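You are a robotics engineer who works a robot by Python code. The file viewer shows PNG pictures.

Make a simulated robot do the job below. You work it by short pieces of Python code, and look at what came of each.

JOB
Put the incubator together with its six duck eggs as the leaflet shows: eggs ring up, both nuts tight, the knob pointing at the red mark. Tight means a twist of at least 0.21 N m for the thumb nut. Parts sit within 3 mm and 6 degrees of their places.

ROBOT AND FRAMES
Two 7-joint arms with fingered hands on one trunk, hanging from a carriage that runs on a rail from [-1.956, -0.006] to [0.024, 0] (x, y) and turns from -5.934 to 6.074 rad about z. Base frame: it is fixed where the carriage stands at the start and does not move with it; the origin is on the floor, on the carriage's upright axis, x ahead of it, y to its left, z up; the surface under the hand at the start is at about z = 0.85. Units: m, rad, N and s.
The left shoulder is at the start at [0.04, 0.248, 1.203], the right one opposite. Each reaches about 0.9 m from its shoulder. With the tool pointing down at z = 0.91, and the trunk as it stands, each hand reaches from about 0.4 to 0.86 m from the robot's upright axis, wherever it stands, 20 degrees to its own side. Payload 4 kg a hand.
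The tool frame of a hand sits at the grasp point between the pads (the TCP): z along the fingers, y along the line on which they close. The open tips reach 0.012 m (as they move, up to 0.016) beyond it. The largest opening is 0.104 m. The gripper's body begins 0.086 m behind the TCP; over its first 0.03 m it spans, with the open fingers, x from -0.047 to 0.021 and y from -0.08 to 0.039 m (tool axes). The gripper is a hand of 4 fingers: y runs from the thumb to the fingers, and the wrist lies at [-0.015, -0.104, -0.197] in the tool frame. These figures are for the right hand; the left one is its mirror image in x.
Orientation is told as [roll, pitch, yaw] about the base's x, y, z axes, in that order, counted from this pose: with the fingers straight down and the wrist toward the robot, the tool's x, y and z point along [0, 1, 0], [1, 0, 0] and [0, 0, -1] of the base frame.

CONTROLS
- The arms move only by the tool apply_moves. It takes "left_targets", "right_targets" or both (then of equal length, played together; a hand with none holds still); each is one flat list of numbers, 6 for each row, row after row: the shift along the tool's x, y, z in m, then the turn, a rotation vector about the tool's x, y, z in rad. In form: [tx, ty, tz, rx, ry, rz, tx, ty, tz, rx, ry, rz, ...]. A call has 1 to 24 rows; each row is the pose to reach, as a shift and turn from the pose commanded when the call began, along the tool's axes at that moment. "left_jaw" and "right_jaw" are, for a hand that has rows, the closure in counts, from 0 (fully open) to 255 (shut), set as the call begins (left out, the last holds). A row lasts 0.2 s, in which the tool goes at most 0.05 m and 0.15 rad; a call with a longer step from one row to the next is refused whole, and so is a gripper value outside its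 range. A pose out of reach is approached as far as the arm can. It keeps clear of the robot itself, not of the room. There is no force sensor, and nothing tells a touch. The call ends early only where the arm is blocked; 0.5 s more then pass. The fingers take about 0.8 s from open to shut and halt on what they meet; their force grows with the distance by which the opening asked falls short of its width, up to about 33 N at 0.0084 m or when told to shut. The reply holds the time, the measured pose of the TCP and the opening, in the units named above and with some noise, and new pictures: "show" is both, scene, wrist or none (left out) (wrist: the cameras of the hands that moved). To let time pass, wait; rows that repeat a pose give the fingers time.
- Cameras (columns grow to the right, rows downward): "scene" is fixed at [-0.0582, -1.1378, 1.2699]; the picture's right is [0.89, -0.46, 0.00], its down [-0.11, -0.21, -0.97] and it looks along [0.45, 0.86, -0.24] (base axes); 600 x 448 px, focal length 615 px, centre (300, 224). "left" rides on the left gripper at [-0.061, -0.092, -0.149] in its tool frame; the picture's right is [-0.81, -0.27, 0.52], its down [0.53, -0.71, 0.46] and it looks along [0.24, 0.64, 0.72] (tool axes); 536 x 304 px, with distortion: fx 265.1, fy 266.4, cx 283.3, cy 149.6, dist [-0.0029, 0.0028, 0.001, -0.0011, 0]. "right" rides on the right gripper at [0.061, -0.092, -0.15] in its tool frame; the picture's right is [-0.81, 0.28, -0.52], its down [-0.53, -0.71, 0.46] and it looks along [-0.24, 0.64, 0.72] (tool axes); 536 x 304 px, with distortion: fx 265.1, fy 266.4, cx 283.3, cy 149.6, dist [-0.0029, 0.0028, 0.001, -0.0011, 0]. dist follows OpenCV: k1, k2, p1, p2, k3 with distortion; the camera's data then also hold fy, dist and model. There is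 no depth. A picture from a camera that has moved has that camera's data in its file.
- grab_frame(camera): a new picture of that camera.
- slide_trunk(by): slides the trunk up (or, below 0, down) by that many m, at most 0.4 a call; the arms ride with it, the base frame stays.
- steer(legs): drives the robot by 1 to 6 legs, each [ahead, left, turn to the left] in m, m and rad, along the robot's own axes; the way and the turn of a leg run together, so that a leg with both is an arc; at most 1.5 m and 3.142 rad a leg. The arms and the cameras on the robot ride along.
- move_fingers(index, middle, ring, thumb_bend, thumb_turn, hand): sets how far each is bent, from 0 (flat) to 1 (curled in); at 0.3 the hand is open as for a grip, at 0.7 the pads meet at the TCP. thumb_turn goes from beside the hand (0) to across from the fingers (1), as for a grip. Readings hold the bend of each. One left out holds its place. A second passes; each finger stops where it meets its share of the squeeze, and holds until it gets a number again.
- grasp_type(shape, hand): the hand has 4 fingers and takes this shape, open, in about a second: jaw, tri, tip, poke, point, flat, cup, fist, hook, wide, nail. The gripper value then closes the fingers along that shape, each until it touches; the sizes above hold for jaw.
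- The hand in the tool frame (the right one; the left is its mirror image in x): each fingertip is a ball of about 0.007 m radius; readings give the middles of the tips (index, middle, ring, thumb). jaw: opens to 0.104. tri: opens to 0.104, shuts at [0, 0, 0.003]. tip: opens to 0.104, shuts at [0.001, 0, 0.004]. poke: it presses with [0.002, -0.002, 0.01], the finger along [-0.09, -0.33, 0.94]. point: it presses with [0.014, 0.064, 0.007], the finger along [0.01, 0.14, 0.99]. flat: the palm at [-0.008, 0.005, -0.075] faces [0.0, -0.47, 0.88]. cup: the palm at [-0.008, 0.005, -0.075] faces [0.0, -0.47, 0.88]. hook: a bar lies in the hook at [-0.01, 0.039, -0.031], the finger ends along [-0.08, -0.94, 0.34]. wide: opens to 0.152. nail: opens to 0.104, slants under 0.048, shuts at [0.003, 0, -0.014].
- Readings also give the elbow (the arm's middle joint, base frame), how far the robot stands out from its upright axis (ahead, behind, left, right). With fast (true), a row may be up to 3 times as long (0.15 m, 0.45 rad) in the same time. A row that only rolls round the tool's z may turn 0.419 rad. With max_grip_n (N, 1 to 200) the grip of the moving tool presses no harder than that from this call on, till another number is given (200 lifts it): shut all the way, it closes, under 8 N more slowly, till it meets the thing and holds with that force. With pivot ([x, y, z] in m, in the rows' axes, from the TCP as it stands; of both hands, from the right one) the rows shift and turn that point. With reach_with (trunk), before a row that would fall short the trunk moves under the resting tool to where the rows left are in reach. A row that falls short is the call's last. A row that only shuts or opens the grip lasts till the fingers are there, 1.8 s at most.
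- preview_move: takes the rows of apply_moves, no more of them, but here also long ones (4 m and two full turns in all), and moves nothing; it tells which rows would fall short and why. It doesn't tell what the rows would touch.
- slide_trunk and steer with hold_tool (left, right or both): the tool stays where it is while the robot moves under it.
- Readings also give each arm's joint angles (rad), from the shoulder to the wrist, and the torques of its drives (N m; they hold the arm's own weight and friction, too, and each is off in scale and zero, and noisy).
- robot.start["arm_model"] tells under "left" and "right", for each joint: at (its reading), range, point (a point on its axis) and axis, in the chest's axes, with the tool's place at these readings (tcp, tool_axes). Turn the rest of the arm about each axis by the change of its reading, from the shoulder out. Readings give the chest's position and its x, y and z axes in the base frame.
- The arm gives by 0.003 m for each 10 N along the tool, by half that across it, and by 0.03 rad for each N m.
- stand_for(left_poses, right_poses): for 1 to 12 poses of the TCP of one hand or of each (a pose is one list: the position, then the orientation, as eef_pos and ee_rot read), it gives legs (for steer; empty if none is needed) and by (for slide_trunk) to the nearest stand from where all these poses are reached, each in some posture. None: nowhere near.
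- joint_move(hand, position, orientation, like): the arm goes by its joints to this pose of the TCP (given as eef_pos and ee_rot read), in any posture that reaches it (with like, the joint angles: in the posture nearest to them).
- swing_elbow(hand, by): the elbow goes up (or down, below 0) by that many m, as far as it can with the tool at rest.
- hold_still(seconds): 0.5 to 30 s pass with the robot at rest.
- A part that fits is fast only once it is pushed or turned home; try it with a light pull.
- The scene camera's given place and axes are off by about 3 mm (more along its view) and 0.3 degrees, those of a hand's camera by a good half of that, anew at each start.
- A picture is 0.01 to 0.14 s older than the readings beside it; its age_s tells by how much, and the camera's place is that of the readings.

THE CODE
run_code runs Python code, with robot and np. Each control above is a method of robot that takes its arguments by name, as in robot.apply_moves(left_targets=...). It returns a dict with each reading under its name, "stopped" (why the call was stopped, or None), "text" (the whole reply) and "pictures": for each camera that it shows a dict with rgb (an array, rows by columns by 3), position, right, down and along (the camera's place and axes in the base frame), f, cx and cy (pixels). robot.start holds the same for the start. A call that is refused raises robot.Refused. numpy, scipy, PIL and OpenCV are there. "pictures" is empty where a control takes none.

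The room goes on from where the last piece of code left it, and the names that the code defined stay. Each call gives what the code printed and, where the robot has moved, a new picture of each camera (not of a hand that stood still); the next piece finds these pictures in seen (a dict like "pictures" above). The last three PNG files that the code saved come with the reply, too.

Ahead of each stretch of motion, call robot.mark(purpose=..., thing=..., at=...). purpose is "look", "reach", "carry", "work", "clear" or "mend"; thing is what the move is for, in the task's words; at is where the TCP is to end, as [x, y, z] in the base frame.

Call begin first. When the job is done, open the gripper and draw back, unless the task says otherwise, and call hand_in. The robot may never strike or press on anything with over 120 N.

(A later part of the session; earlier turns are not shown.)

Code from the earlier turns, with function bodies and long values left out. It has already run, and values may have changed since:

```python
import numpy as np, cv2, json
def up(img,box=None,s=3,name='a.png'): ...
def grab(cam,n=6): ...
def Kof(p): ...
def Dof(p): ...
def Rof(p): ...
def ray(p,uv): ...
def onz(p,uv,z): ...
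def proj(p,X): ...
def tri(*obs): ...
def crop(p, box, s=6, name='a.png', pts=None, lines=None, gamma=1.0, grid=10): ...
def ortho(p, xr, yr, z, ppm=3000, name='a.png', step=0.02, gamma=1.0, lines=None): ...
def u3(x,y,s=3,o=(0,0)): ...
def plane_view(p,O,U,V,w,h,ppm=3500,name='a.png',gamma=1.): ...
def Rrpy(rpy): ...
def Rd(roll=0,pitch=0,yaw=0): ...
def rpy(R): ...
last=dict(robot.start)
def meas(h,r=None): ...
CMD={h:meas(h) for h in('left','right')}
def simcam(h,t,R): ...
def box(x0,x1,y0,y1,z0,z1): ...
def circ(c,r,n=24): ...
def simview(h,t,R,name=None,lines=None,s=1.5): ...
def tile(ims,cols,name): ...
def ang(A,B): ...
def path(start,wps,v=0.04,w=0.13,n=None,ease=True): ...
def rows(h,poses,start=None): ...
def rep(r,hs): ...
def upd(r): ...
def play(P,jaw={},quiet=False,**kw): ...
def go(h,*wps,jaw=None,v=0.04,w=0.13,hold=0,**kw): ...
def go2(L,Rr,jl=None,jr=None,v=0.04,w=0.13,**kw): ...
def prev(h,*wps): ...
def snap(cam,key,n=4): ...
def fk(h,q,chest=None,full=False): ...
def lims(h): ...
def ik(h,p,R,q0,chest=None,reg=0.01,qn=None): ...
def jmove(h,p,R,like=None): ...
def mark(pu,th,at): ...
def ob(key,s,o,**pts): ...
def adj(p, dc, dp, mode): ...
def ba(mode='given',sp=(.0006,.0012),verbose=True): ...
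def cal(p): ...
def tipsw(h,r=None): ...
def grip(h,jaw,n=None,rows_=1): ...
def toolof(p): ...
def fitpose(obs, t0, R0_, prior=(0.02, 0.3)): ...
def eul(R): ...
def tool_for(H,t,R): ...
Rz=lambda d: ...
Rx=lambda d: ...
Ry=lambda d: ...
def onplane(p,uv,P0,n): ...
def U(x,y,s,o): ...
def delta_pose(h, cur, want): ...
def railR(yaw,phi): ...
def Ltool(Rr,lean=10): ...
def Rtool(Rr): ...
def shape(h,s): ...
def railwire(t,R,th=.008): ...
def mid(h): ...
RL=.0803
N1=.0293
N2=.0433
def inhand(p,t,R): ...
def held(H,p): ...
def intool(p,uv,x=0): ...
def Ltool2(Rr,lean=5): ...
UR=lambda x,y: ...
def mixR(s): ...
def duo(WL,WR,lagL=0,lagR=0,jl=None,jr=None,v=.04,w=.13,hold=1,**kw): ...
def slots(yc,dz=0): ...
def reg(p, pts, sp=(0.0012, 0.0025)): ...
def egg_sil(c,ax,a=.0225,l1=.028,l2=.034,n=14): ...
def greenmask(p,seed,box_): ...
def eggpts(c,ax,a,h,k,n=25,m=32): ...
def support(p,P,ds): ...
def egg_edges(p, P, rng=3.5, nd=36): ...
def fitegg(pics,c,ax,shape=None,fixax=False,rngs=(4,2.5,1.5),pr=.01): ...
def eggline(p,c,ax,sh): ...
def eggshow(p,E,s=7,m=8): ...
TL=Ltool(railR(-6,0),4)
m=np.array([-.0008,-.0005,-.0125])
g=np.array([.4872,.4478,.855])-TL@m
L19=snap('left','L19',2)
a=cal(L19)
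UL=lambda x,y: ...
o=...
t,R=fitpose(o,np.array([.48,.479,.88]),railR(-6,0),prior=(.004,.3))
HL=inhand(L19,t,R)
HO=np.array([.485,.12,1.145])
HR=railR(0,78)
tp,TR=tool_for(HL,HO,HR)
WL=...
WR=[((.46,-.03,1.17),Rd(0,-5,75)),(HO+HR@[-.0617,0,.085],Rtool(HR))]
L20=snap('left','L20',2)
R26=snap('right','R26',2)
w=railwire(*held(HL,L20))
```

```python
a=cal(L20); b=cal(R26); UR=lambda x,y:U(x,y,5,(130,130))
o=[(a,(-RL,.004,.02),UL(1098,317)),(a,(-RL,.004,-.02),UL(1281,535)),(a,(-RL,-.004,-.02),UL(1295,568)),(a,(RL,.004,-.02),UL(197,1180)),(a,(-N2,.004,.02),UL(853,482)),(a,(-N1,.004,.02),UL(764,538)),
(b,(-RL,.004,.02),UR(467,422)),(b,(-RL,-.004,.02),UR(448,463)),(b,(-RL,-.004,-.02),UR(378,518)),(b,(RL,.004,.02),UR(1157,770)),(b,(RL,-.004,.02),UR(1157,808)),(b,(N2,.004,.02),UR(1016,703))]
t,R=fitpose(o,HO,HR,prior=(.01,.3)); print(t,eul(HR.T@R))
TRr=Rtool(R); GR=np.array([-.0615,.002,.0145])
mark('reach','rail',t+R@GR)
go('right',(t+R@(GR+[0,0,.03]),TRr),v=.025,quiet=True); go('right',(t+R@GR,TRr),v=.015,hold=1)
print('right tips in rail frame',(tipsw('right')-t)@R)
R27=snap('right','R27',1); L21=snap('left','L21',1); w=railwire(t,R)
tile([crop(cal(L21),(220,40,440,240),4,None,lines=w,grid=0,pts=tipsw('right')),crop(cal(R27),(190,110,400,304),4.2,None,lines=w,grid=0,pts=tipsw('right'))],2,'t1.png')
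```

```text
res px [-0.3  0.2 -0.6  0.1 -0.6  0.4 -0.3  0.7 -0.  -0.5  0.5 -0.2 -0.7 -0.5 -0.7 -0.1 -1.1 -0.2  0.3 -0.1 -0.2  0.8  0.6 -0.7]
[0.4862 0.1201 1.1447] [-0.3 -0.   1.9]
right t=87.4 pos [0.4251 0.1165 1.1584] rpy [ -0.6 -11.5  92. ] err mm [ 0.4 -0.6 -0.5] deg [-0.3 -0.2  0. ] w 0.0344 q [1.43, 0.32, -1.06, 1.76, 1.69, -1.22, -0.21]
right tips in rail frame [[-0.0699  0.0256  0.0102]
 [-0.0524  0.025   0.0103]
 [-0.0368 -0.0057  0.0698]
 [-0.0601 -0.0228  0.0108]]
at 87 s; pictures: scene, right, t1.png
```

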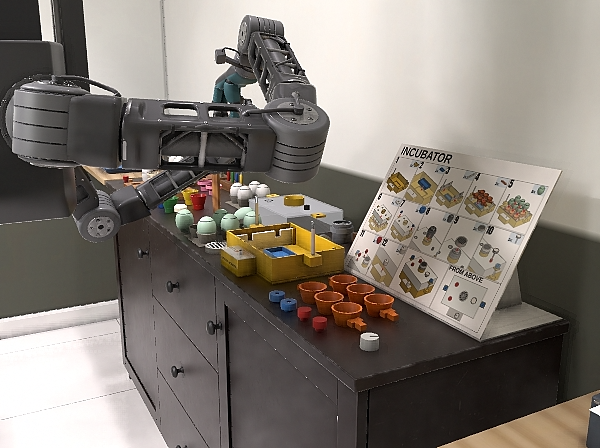

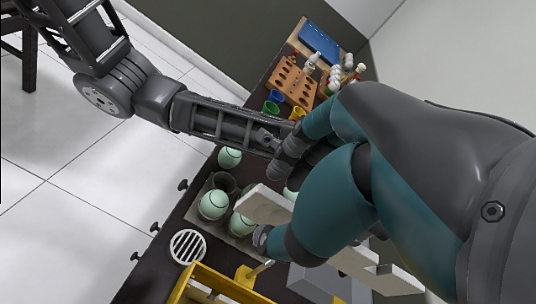

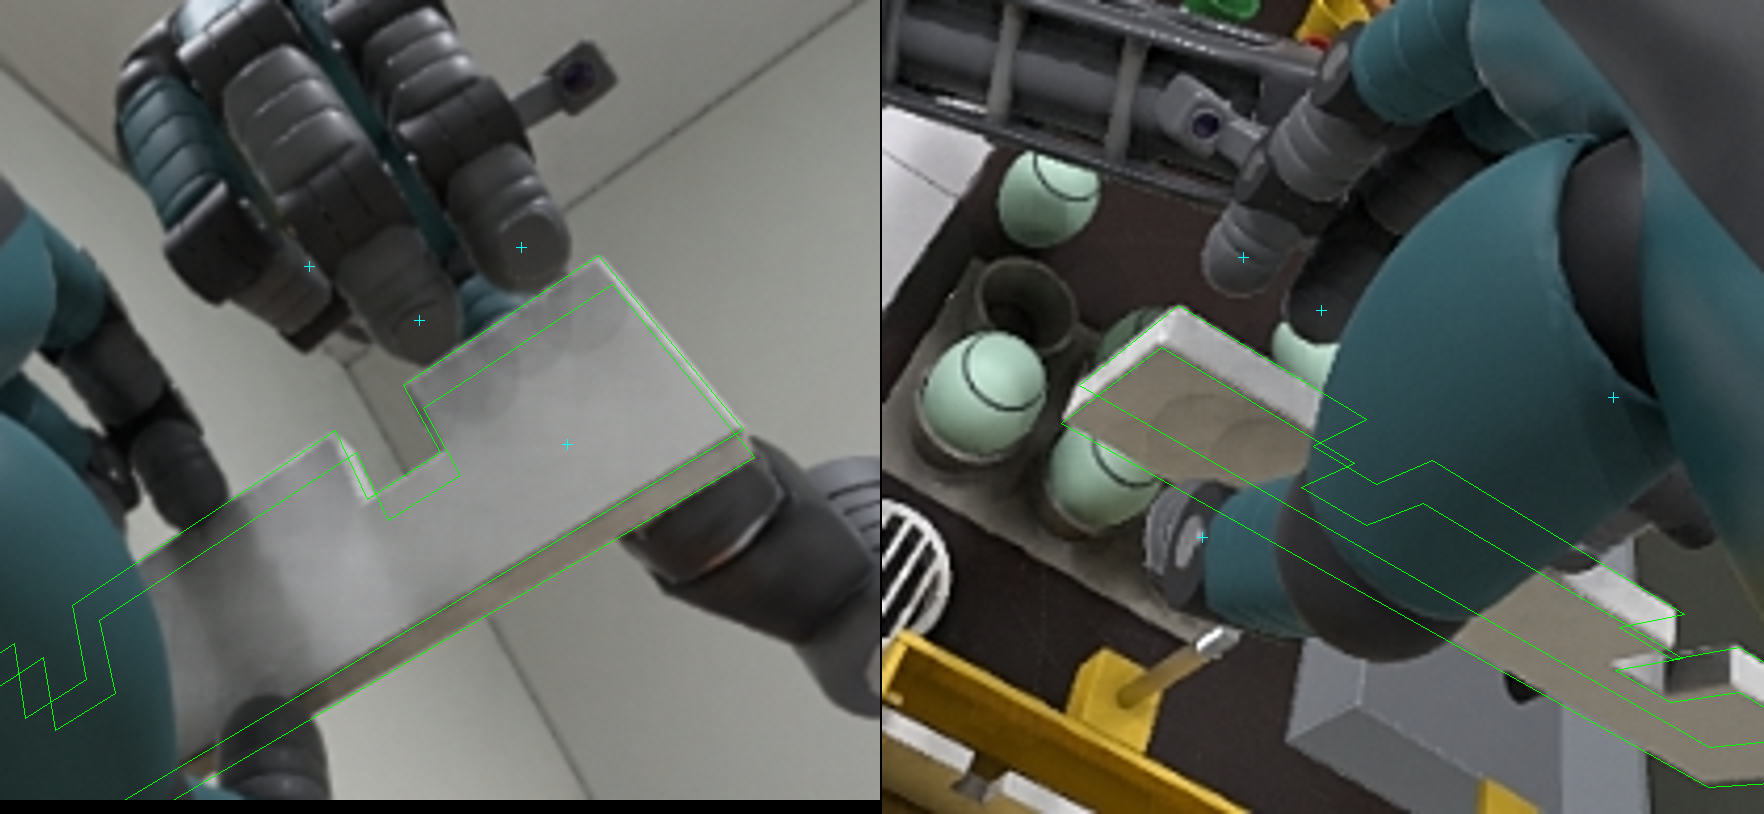

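```python
grip('right',222); print((tipsw('right')-t)@R)
grip('right',255,6); print((tipsw('right')-t)@R)
R28=snap('right','R28',1); L22=snap('left','L22',1)
tile([crop(cal(L22),(180,40,440,290),3.4,None,lines=w,grid=0),crop(cal(R28),(190,110,440,304),3.6,None,lines=w,grid=0)],2,'t1.png')
```

```text
right t=88.9 pos [0.4251 0.1162 1.1584] rpy [ -0.6 -11.5  92. ] err mm [ 0.4 -0.9 -0.5] deg [-0.3 -0.2  0. ] w 0.0123 q [1.43, 0.32, -1.06, 1.76, 1.69, -1.22, -0.21]
tips [[0.0089, 0.012, 0.0038], [-0.0087, 0.0126, 0.0032], [-0.0248, -0.0071, -0.0564], [0.0001, -0.0117, 0.0018]] [0.67, 0.67, 0.96, 0.65, 1.0]
[[-0.07    0.013   0.0103]
 [-0.0524  0.0136  0.011 ]
 [-0.0365 -0.0058  0.0707]
 [-0.0612 -0.0107  0.0125]]
right t=89.8 pos [0.4252 0.1162 1.1583] rpy [ -0.6 -11.5  92. ] err mm [ 0.5 -0.9 -0.6] deg [-0.3 -0.2  0. ] w 0.0047 q [1.43, 0.32, -1.06, 1.76, 1.69, -1.22, -0.21]
tips [[0.0093, 0.0093, 0.0039], [-0.0086, 0.0094, 0.0041], [-0.0248, -0.007, -0.0577], [-0.0004, -0.0105, 0.0028]] [0.68, 0.69, 0.97, 0.68, 1.0]
[[-0.0703  0.0102  0.0101]
 [-0.0524  0.0104  0.01  ]
 [-0.0364 -0.0058  0.0719]
 [-0.0606 -0.0096  0.0114]]
at 90 s; pictures: scene, right, t1.png
```

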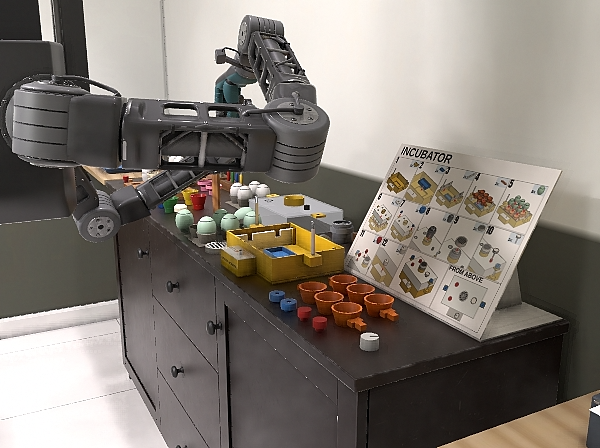

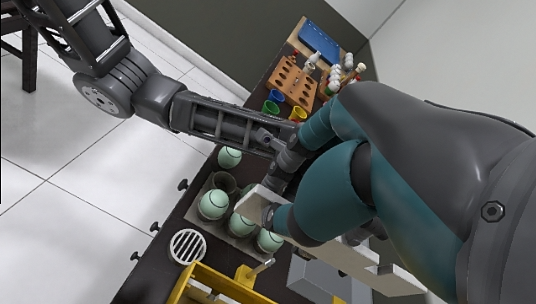

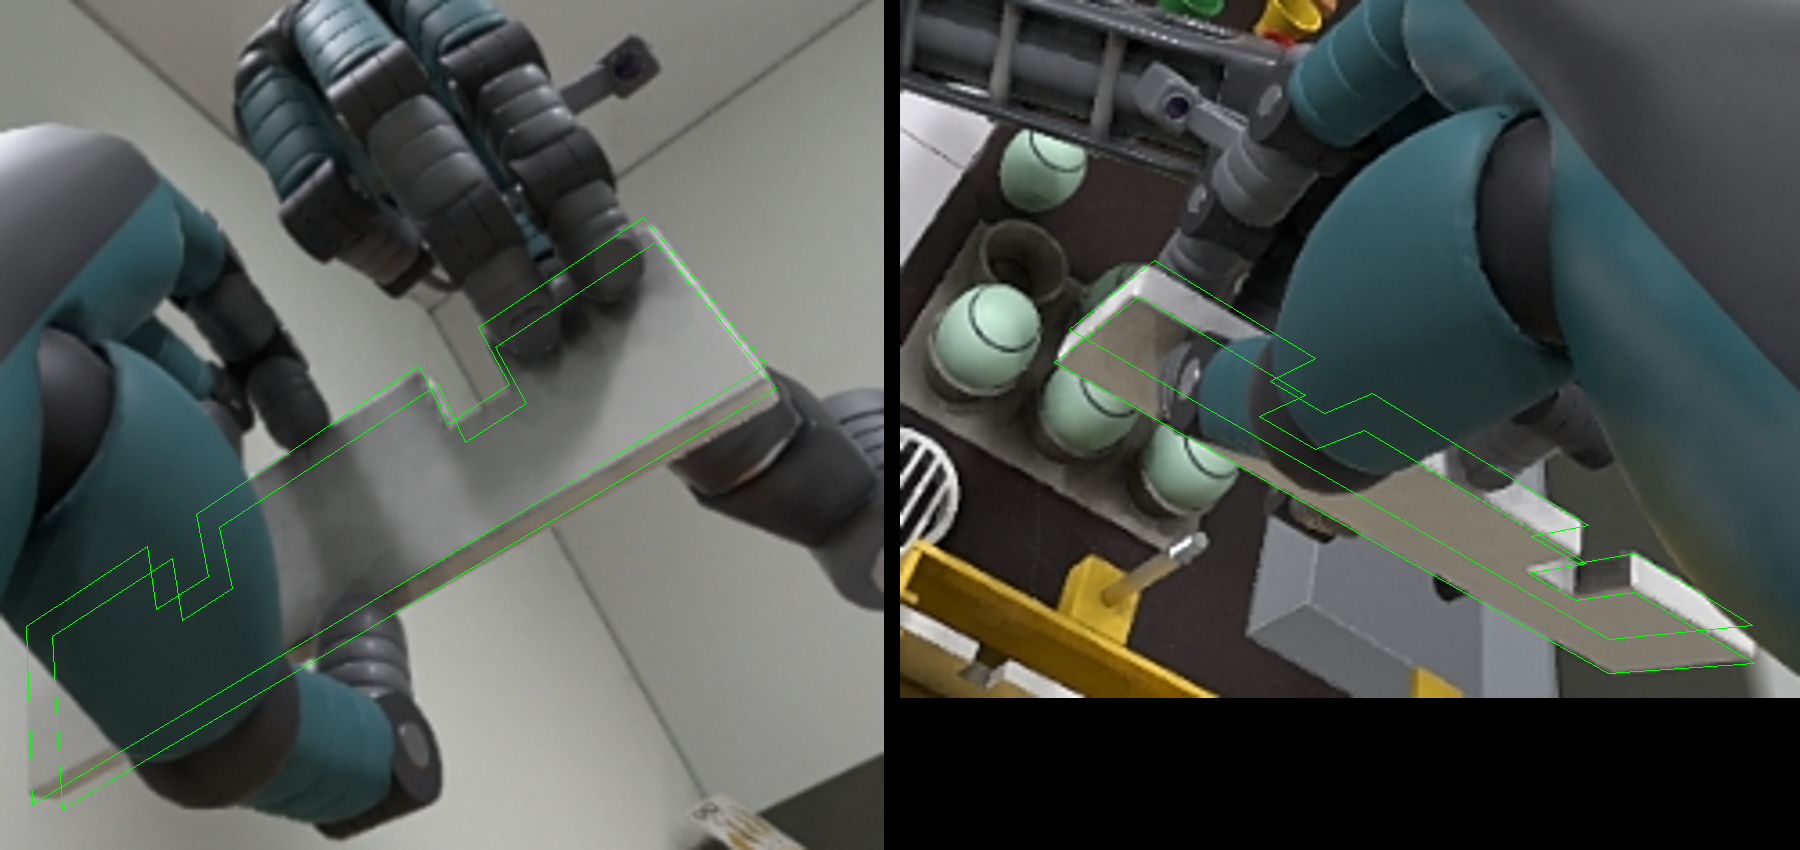

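```python
grip('right',255,20); print((tipsw('right')-t)@R)
mark('clear','rail',(.48,.17,1.15))
grip('left',128)
c,Rc=CMD['left']; go('left',(c+R[:,1]*.04,Rc),v=.02,hold=1)
R29=snap('right','R29',2); L23=snap('left','L23',2)
crop(cal(L23),(150,40,460,304),5,'t1.png',lines=w); crop(cal(R29),(190,140,440,304),6,'t2.png',lines=w)
```

```text
right t=90.5 pos [0.4253 0.1162 1.1583] rpy [ -0.6 -11.5  92. ] err mm [ 0.6 -0.9 -0.6] deg [-0.3 -0.2  0. ] w 0.0026 q [1.43, 0.32, -1.06, 1.76, 1.69, -1.22, -0.21]
tips [[0.0095, 0.0082, 0.004], [-0.0079, 0.0076, 0.0028], [-0.0253, -0.0059, -0.065], [0.0001, -0.0085, 0.0028]] [0.69, 0.7, 1.0, 0.69, 1.0]
[[-0.0704  0.0091  0.01  ]
 [-0.053   0.0086  0.0113]
 [-0.0359 -0.0046  0.0792]
 [-0.061  -0.0076  0.0113]]
left t=91.8 pos [0.4857 0.1114 1.1429] rpy [  5.8 -79.5 -93.9] err mm [ 0.5  0.  -0. ] deg [-0.1 -0.1  0.2] w 0.0516 q [0.37, 0.39, -0.09, 1.76, 2.36, -1.19, -1.2]
tips [[-0.0003, 0.0326, -0.0116], [0.0088, -0.0043, -0.0487], [0.0249, -0.007, -0.056], [0.0008, -0.0347, -0.0124]] [0.56, 0.93, 0.95, 0.38, 1.0]
left t=93.0 pos [0.4836 0.151  1.1508] rpy [  5.7 -79.5 -93.7] err mm [-0.3  0.5 -0.3] deg [-0.1 -0.1  0.2] w 0.0517 q [0.36, 0.43, -0.02, 1.75, 2.41, -1.25, -1.17]
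at 93 s; pictures: scene, left, t1.png, t2.png
```

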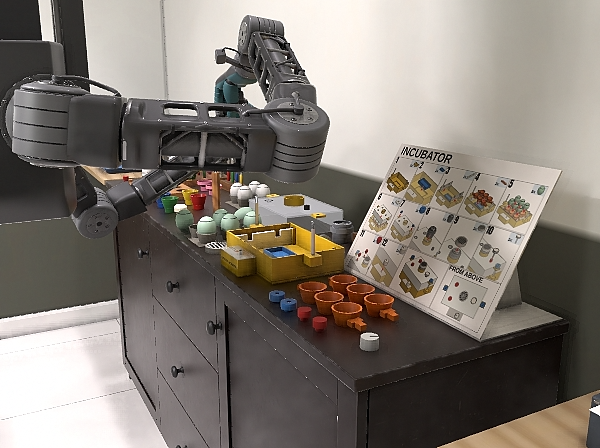

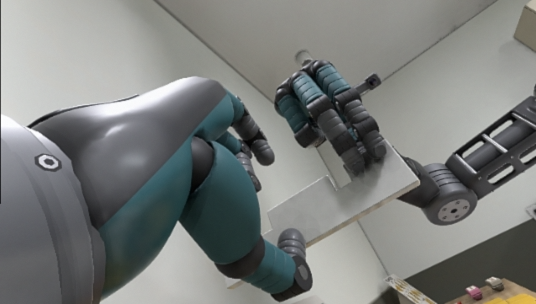

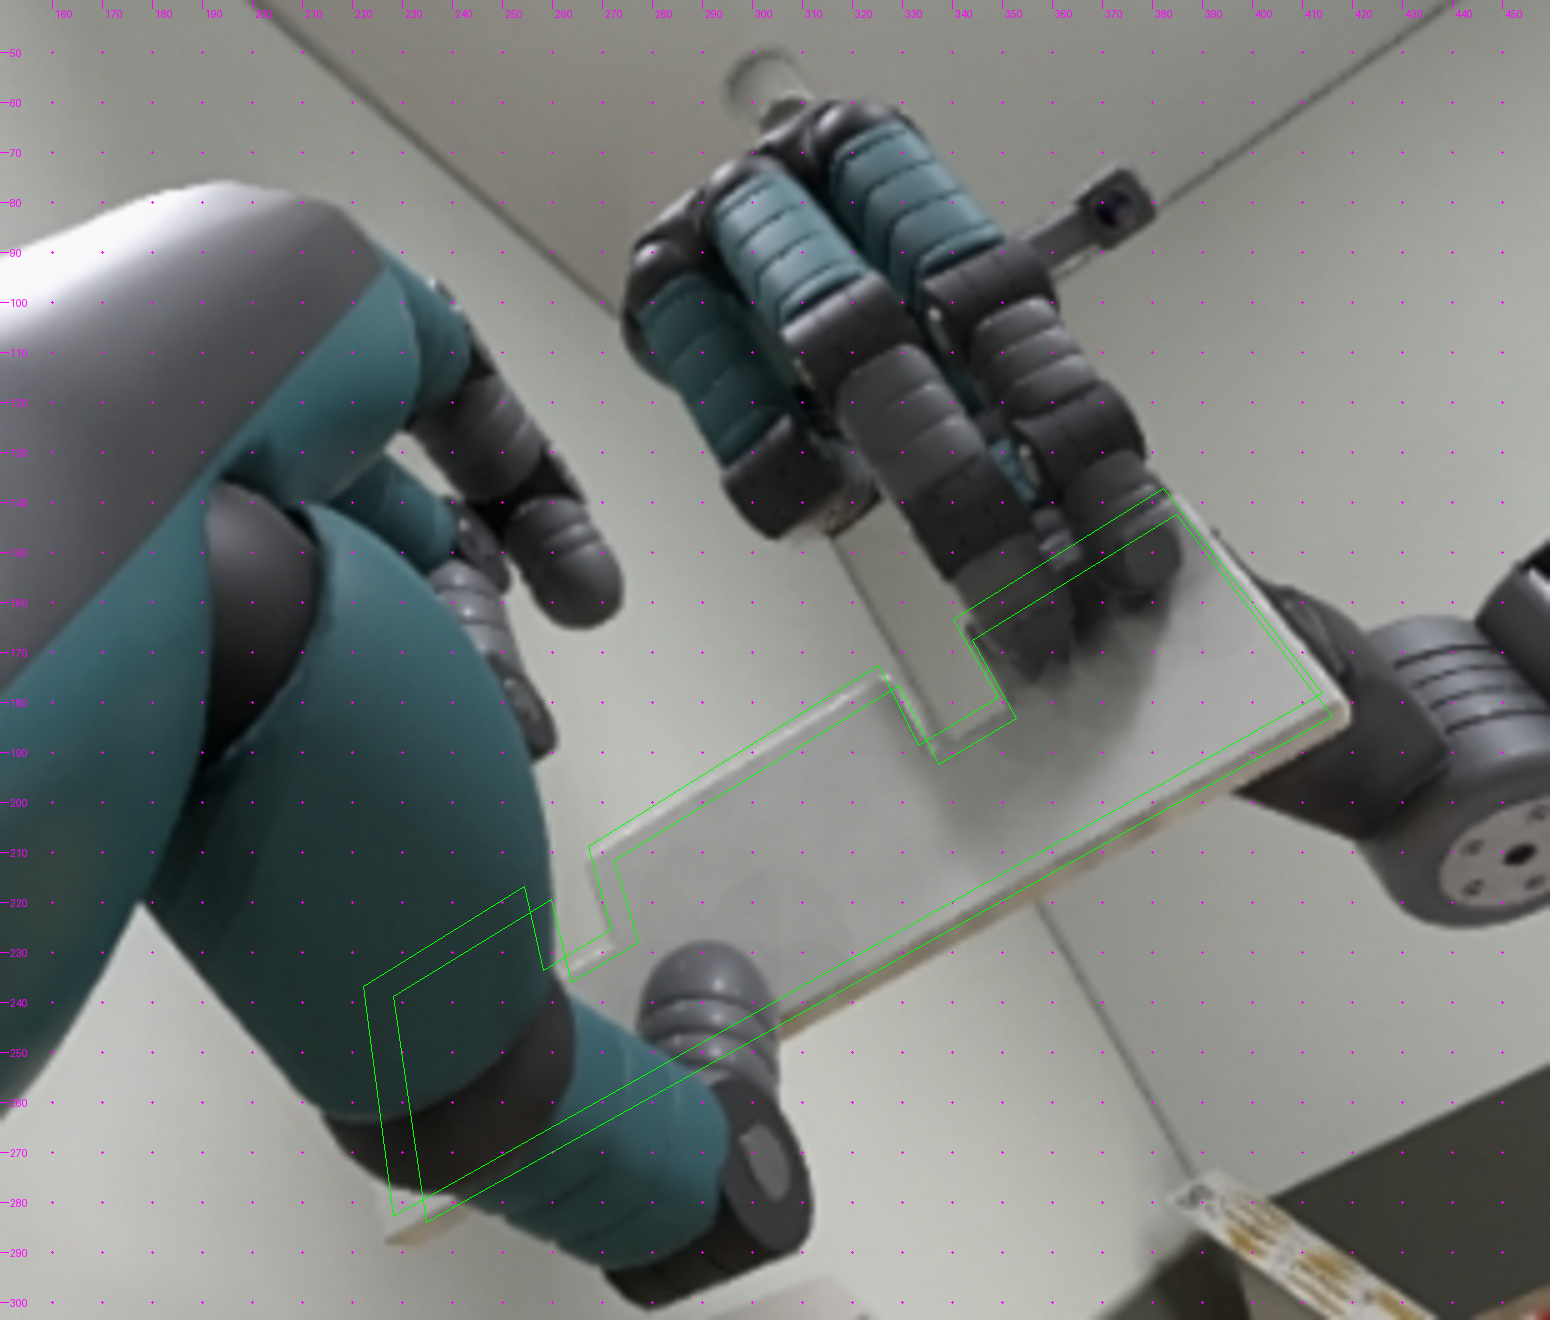

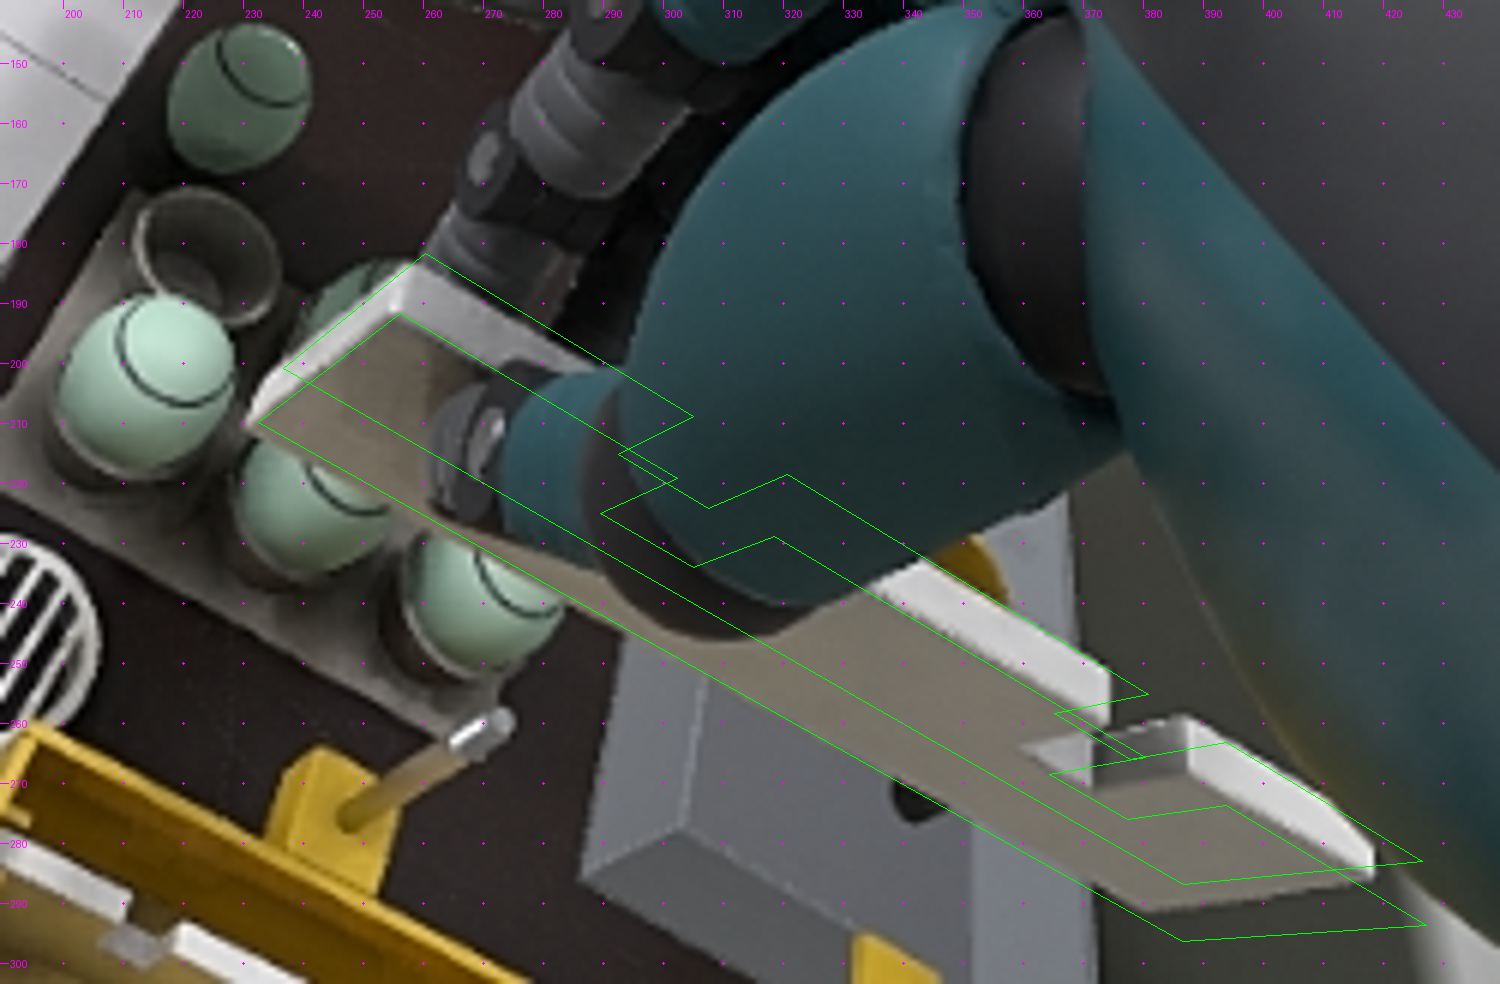

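```python
a=cal(L23); b=cal(R29); UR=lambda x,y:U(x,y,6,(190,140))
o=[(a,(-RL,.004,-.02),UL(1347,705)),(a,(RL,.004,-.02),UL(385,1243)),(a,(-N1,.004,.02),UL(881,672)),(a,(N1,.004,.02),UL(586,852)),
(b,(-RL,.004,.02),UR(421,255)),(b,(-RL,-.004,.02),UR(398,313)),(b,(-RL,-.004,-.02),UR(246,426)),(b,(RL,-.004,.02),UR(1376,882)),(b,(RL,-.004,-.02),UR(1148,912)),(b,(N2,.004,.02),UR(1187,714)),(b,(N2,-.004,.02),UR(1190,770))]
t,R=fitpose(o,t,R,prior=(.01,.3)); HRt=inhand(R29,t,R); print(HRt)
SLOTR=np.array([.5223,-.0484])
tp,TR=tool_for(HRt,(*SLOTR,.936),np.eye(3)); print(tp,np.degrees(rpy(TR)))
mark('carry','rail',tp-[0,0,.04])
c,Rc=CMD['left']
duo([(c+[0,.04,.0],Rc),((.48,.18,1.09),Rd(0,-20,-65)),((.48,.165,1.04),Rd(0,0,-55))],[((.445,.02,1.13),CMD['right'][1]),(tp+[0,0,.07],TR),(tp,TR)],v=.035,w=.12,hold=2)
L24=snap('left','L24',3); R30=snap('right','R30',3)
w=railwire(*held(HRt,R30))
crop(cal(R30),(170,130,440,304),5.5,'t1.png',lines=w+slots(-.0484),gamma=.7); crop(cal(L24),(250,20,450,150),7.5,'t2.png',lines=w+slots(-.0484),gamma=.7)
```

```text
res px [-0.7 -0.8  0.5  1.1  0.6  0.3 -0.4  1.6 -1.  -0.5 -0.8 -0.2 -0.6  0.1  1.3 -0.2 -0.  -0.5  0.9 -0.6  0.7  0.3]
(array([-0.0599,  0.0006,  0.0165]), array([[-0.9994,  0.0296, -0.0197],
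       [ 0.029 ,  0.999 ,  0.033 ],
       [ 0.0206,  0.0324, -0.9993]]))
[ 0.4621 -0.0478  0.9513] [-1.1273 -1.8922 88.339 ]
left t=96.6 pos [0.481  0.1643 1.0392] rpy [  0.1   0.2 -55.1] err mm [ 1.  -0.7 -0.8] deg [ 0.2  0.1 -0.1] w 0.0517 q [0.87, 0.91, -0.65, 2.08, 1.36, -1.4, -0.04]
right t=96.6 pos [ 0.4619 -0.0486  0.9521] rpy [-1.2 -1.8 88.3] err mm [-0.2 -0.8  0.8] deg [-0.1 -0.1 -0. ] w 0.003 q [1.07, 0.74, -1.13, 1.91, 1.56, -1.15, -0.53]
at 97 s; pictures: scene, right, left, t1.png, t2.png
```

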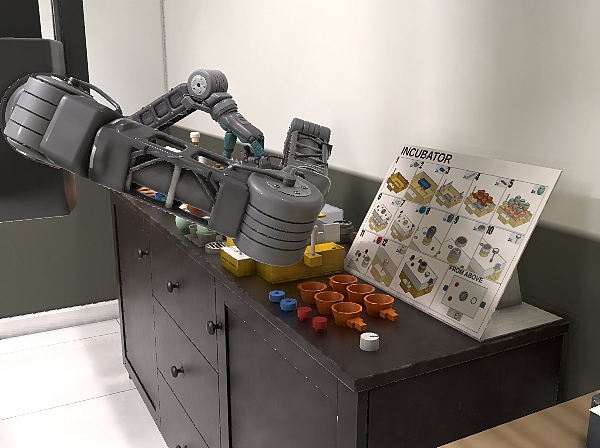

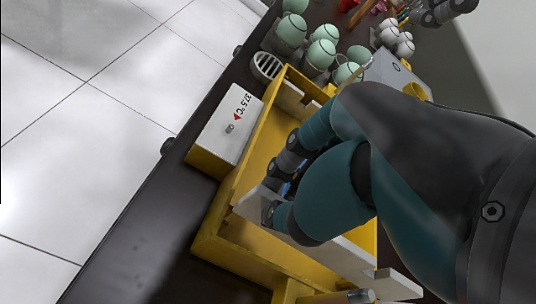

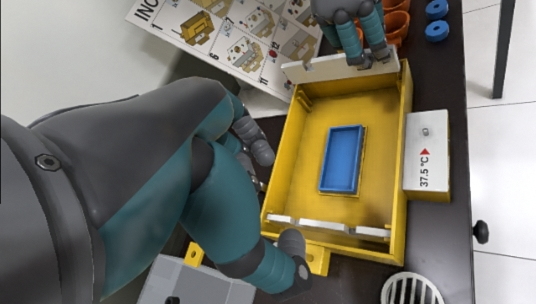

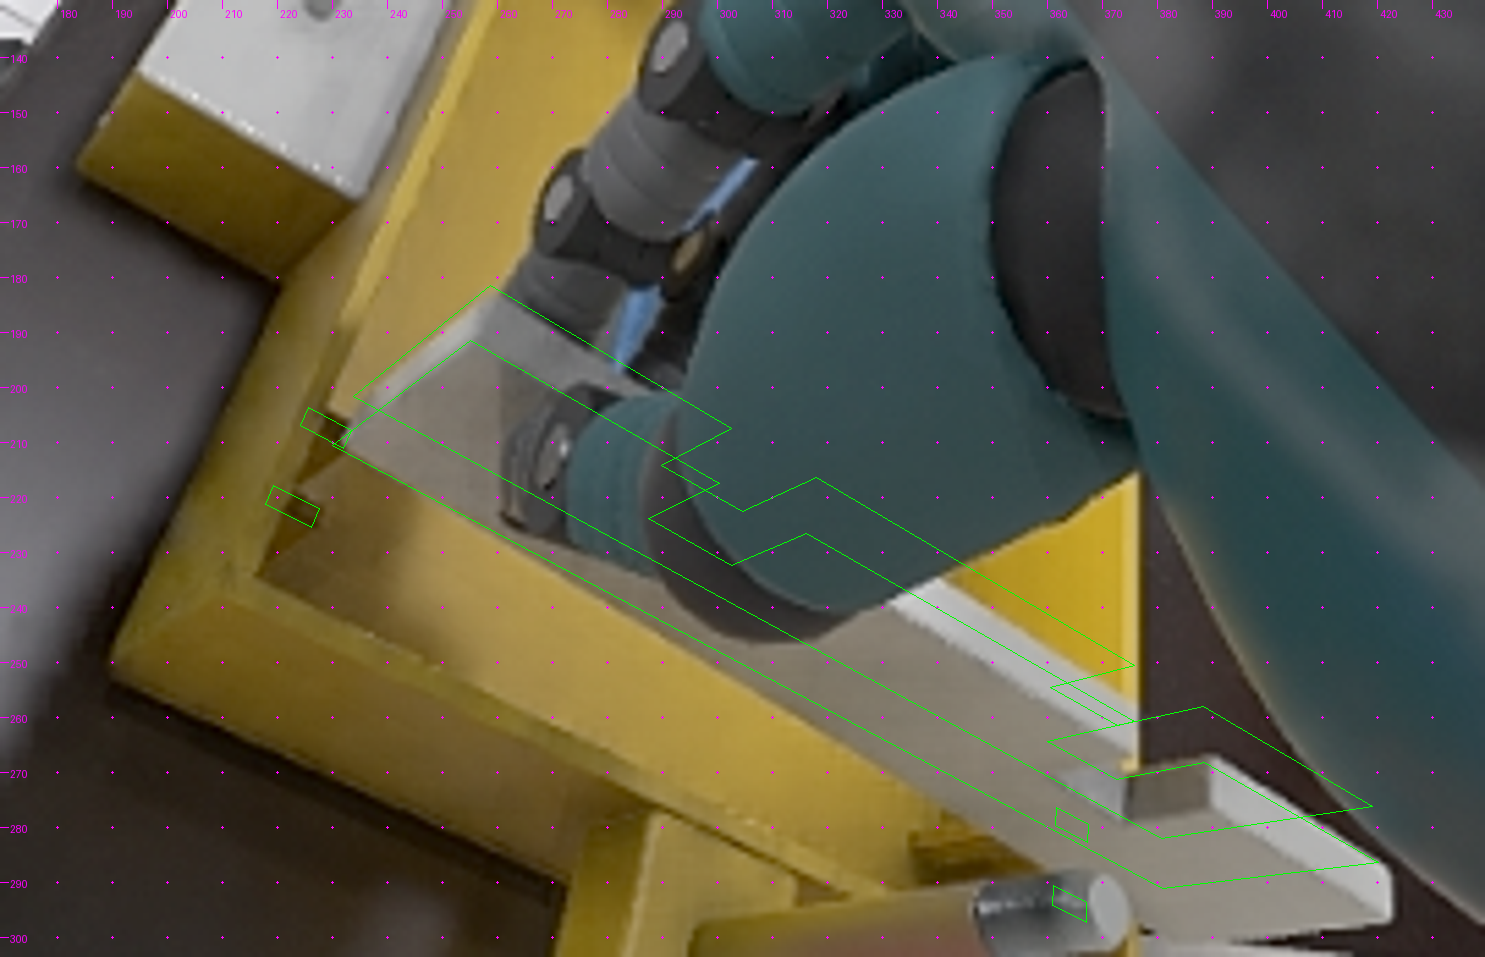

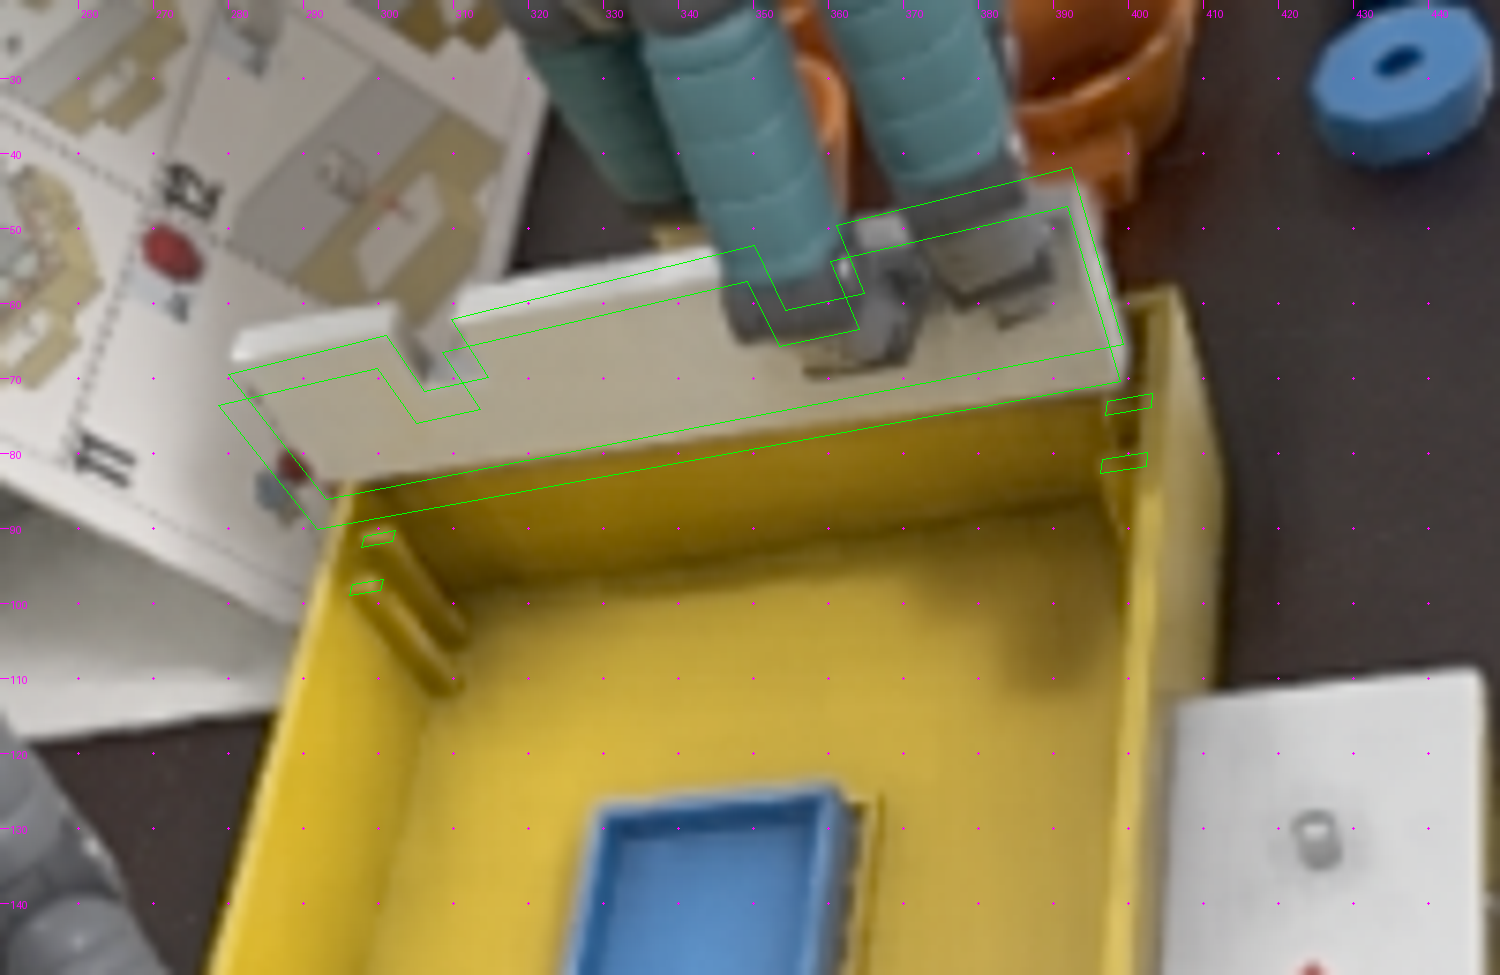

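```python
tile([crop(L24,(272,55,317,115),14,None,gamma=.9),crop(L24,(378,35,423,95),14,None,gamma=.9),crop(L24,(370,205,415,265),14,None,gamma=.9)],3,'t1.png')
tile([crop(R30,(185,170,275,260),10,None,gamma=.55),crop(R30,(335,245,430,304),10,None,gamma=.55)],2,'t2.png')
tile([crop(L24,(395,100,460,205),8,None),crop(R30,(180,55,310,170),7.5,None,gamma=.7)],2,'t3.png')
```

```text
at 97 s; pictures: t1.png, t2.png, t3.png
```

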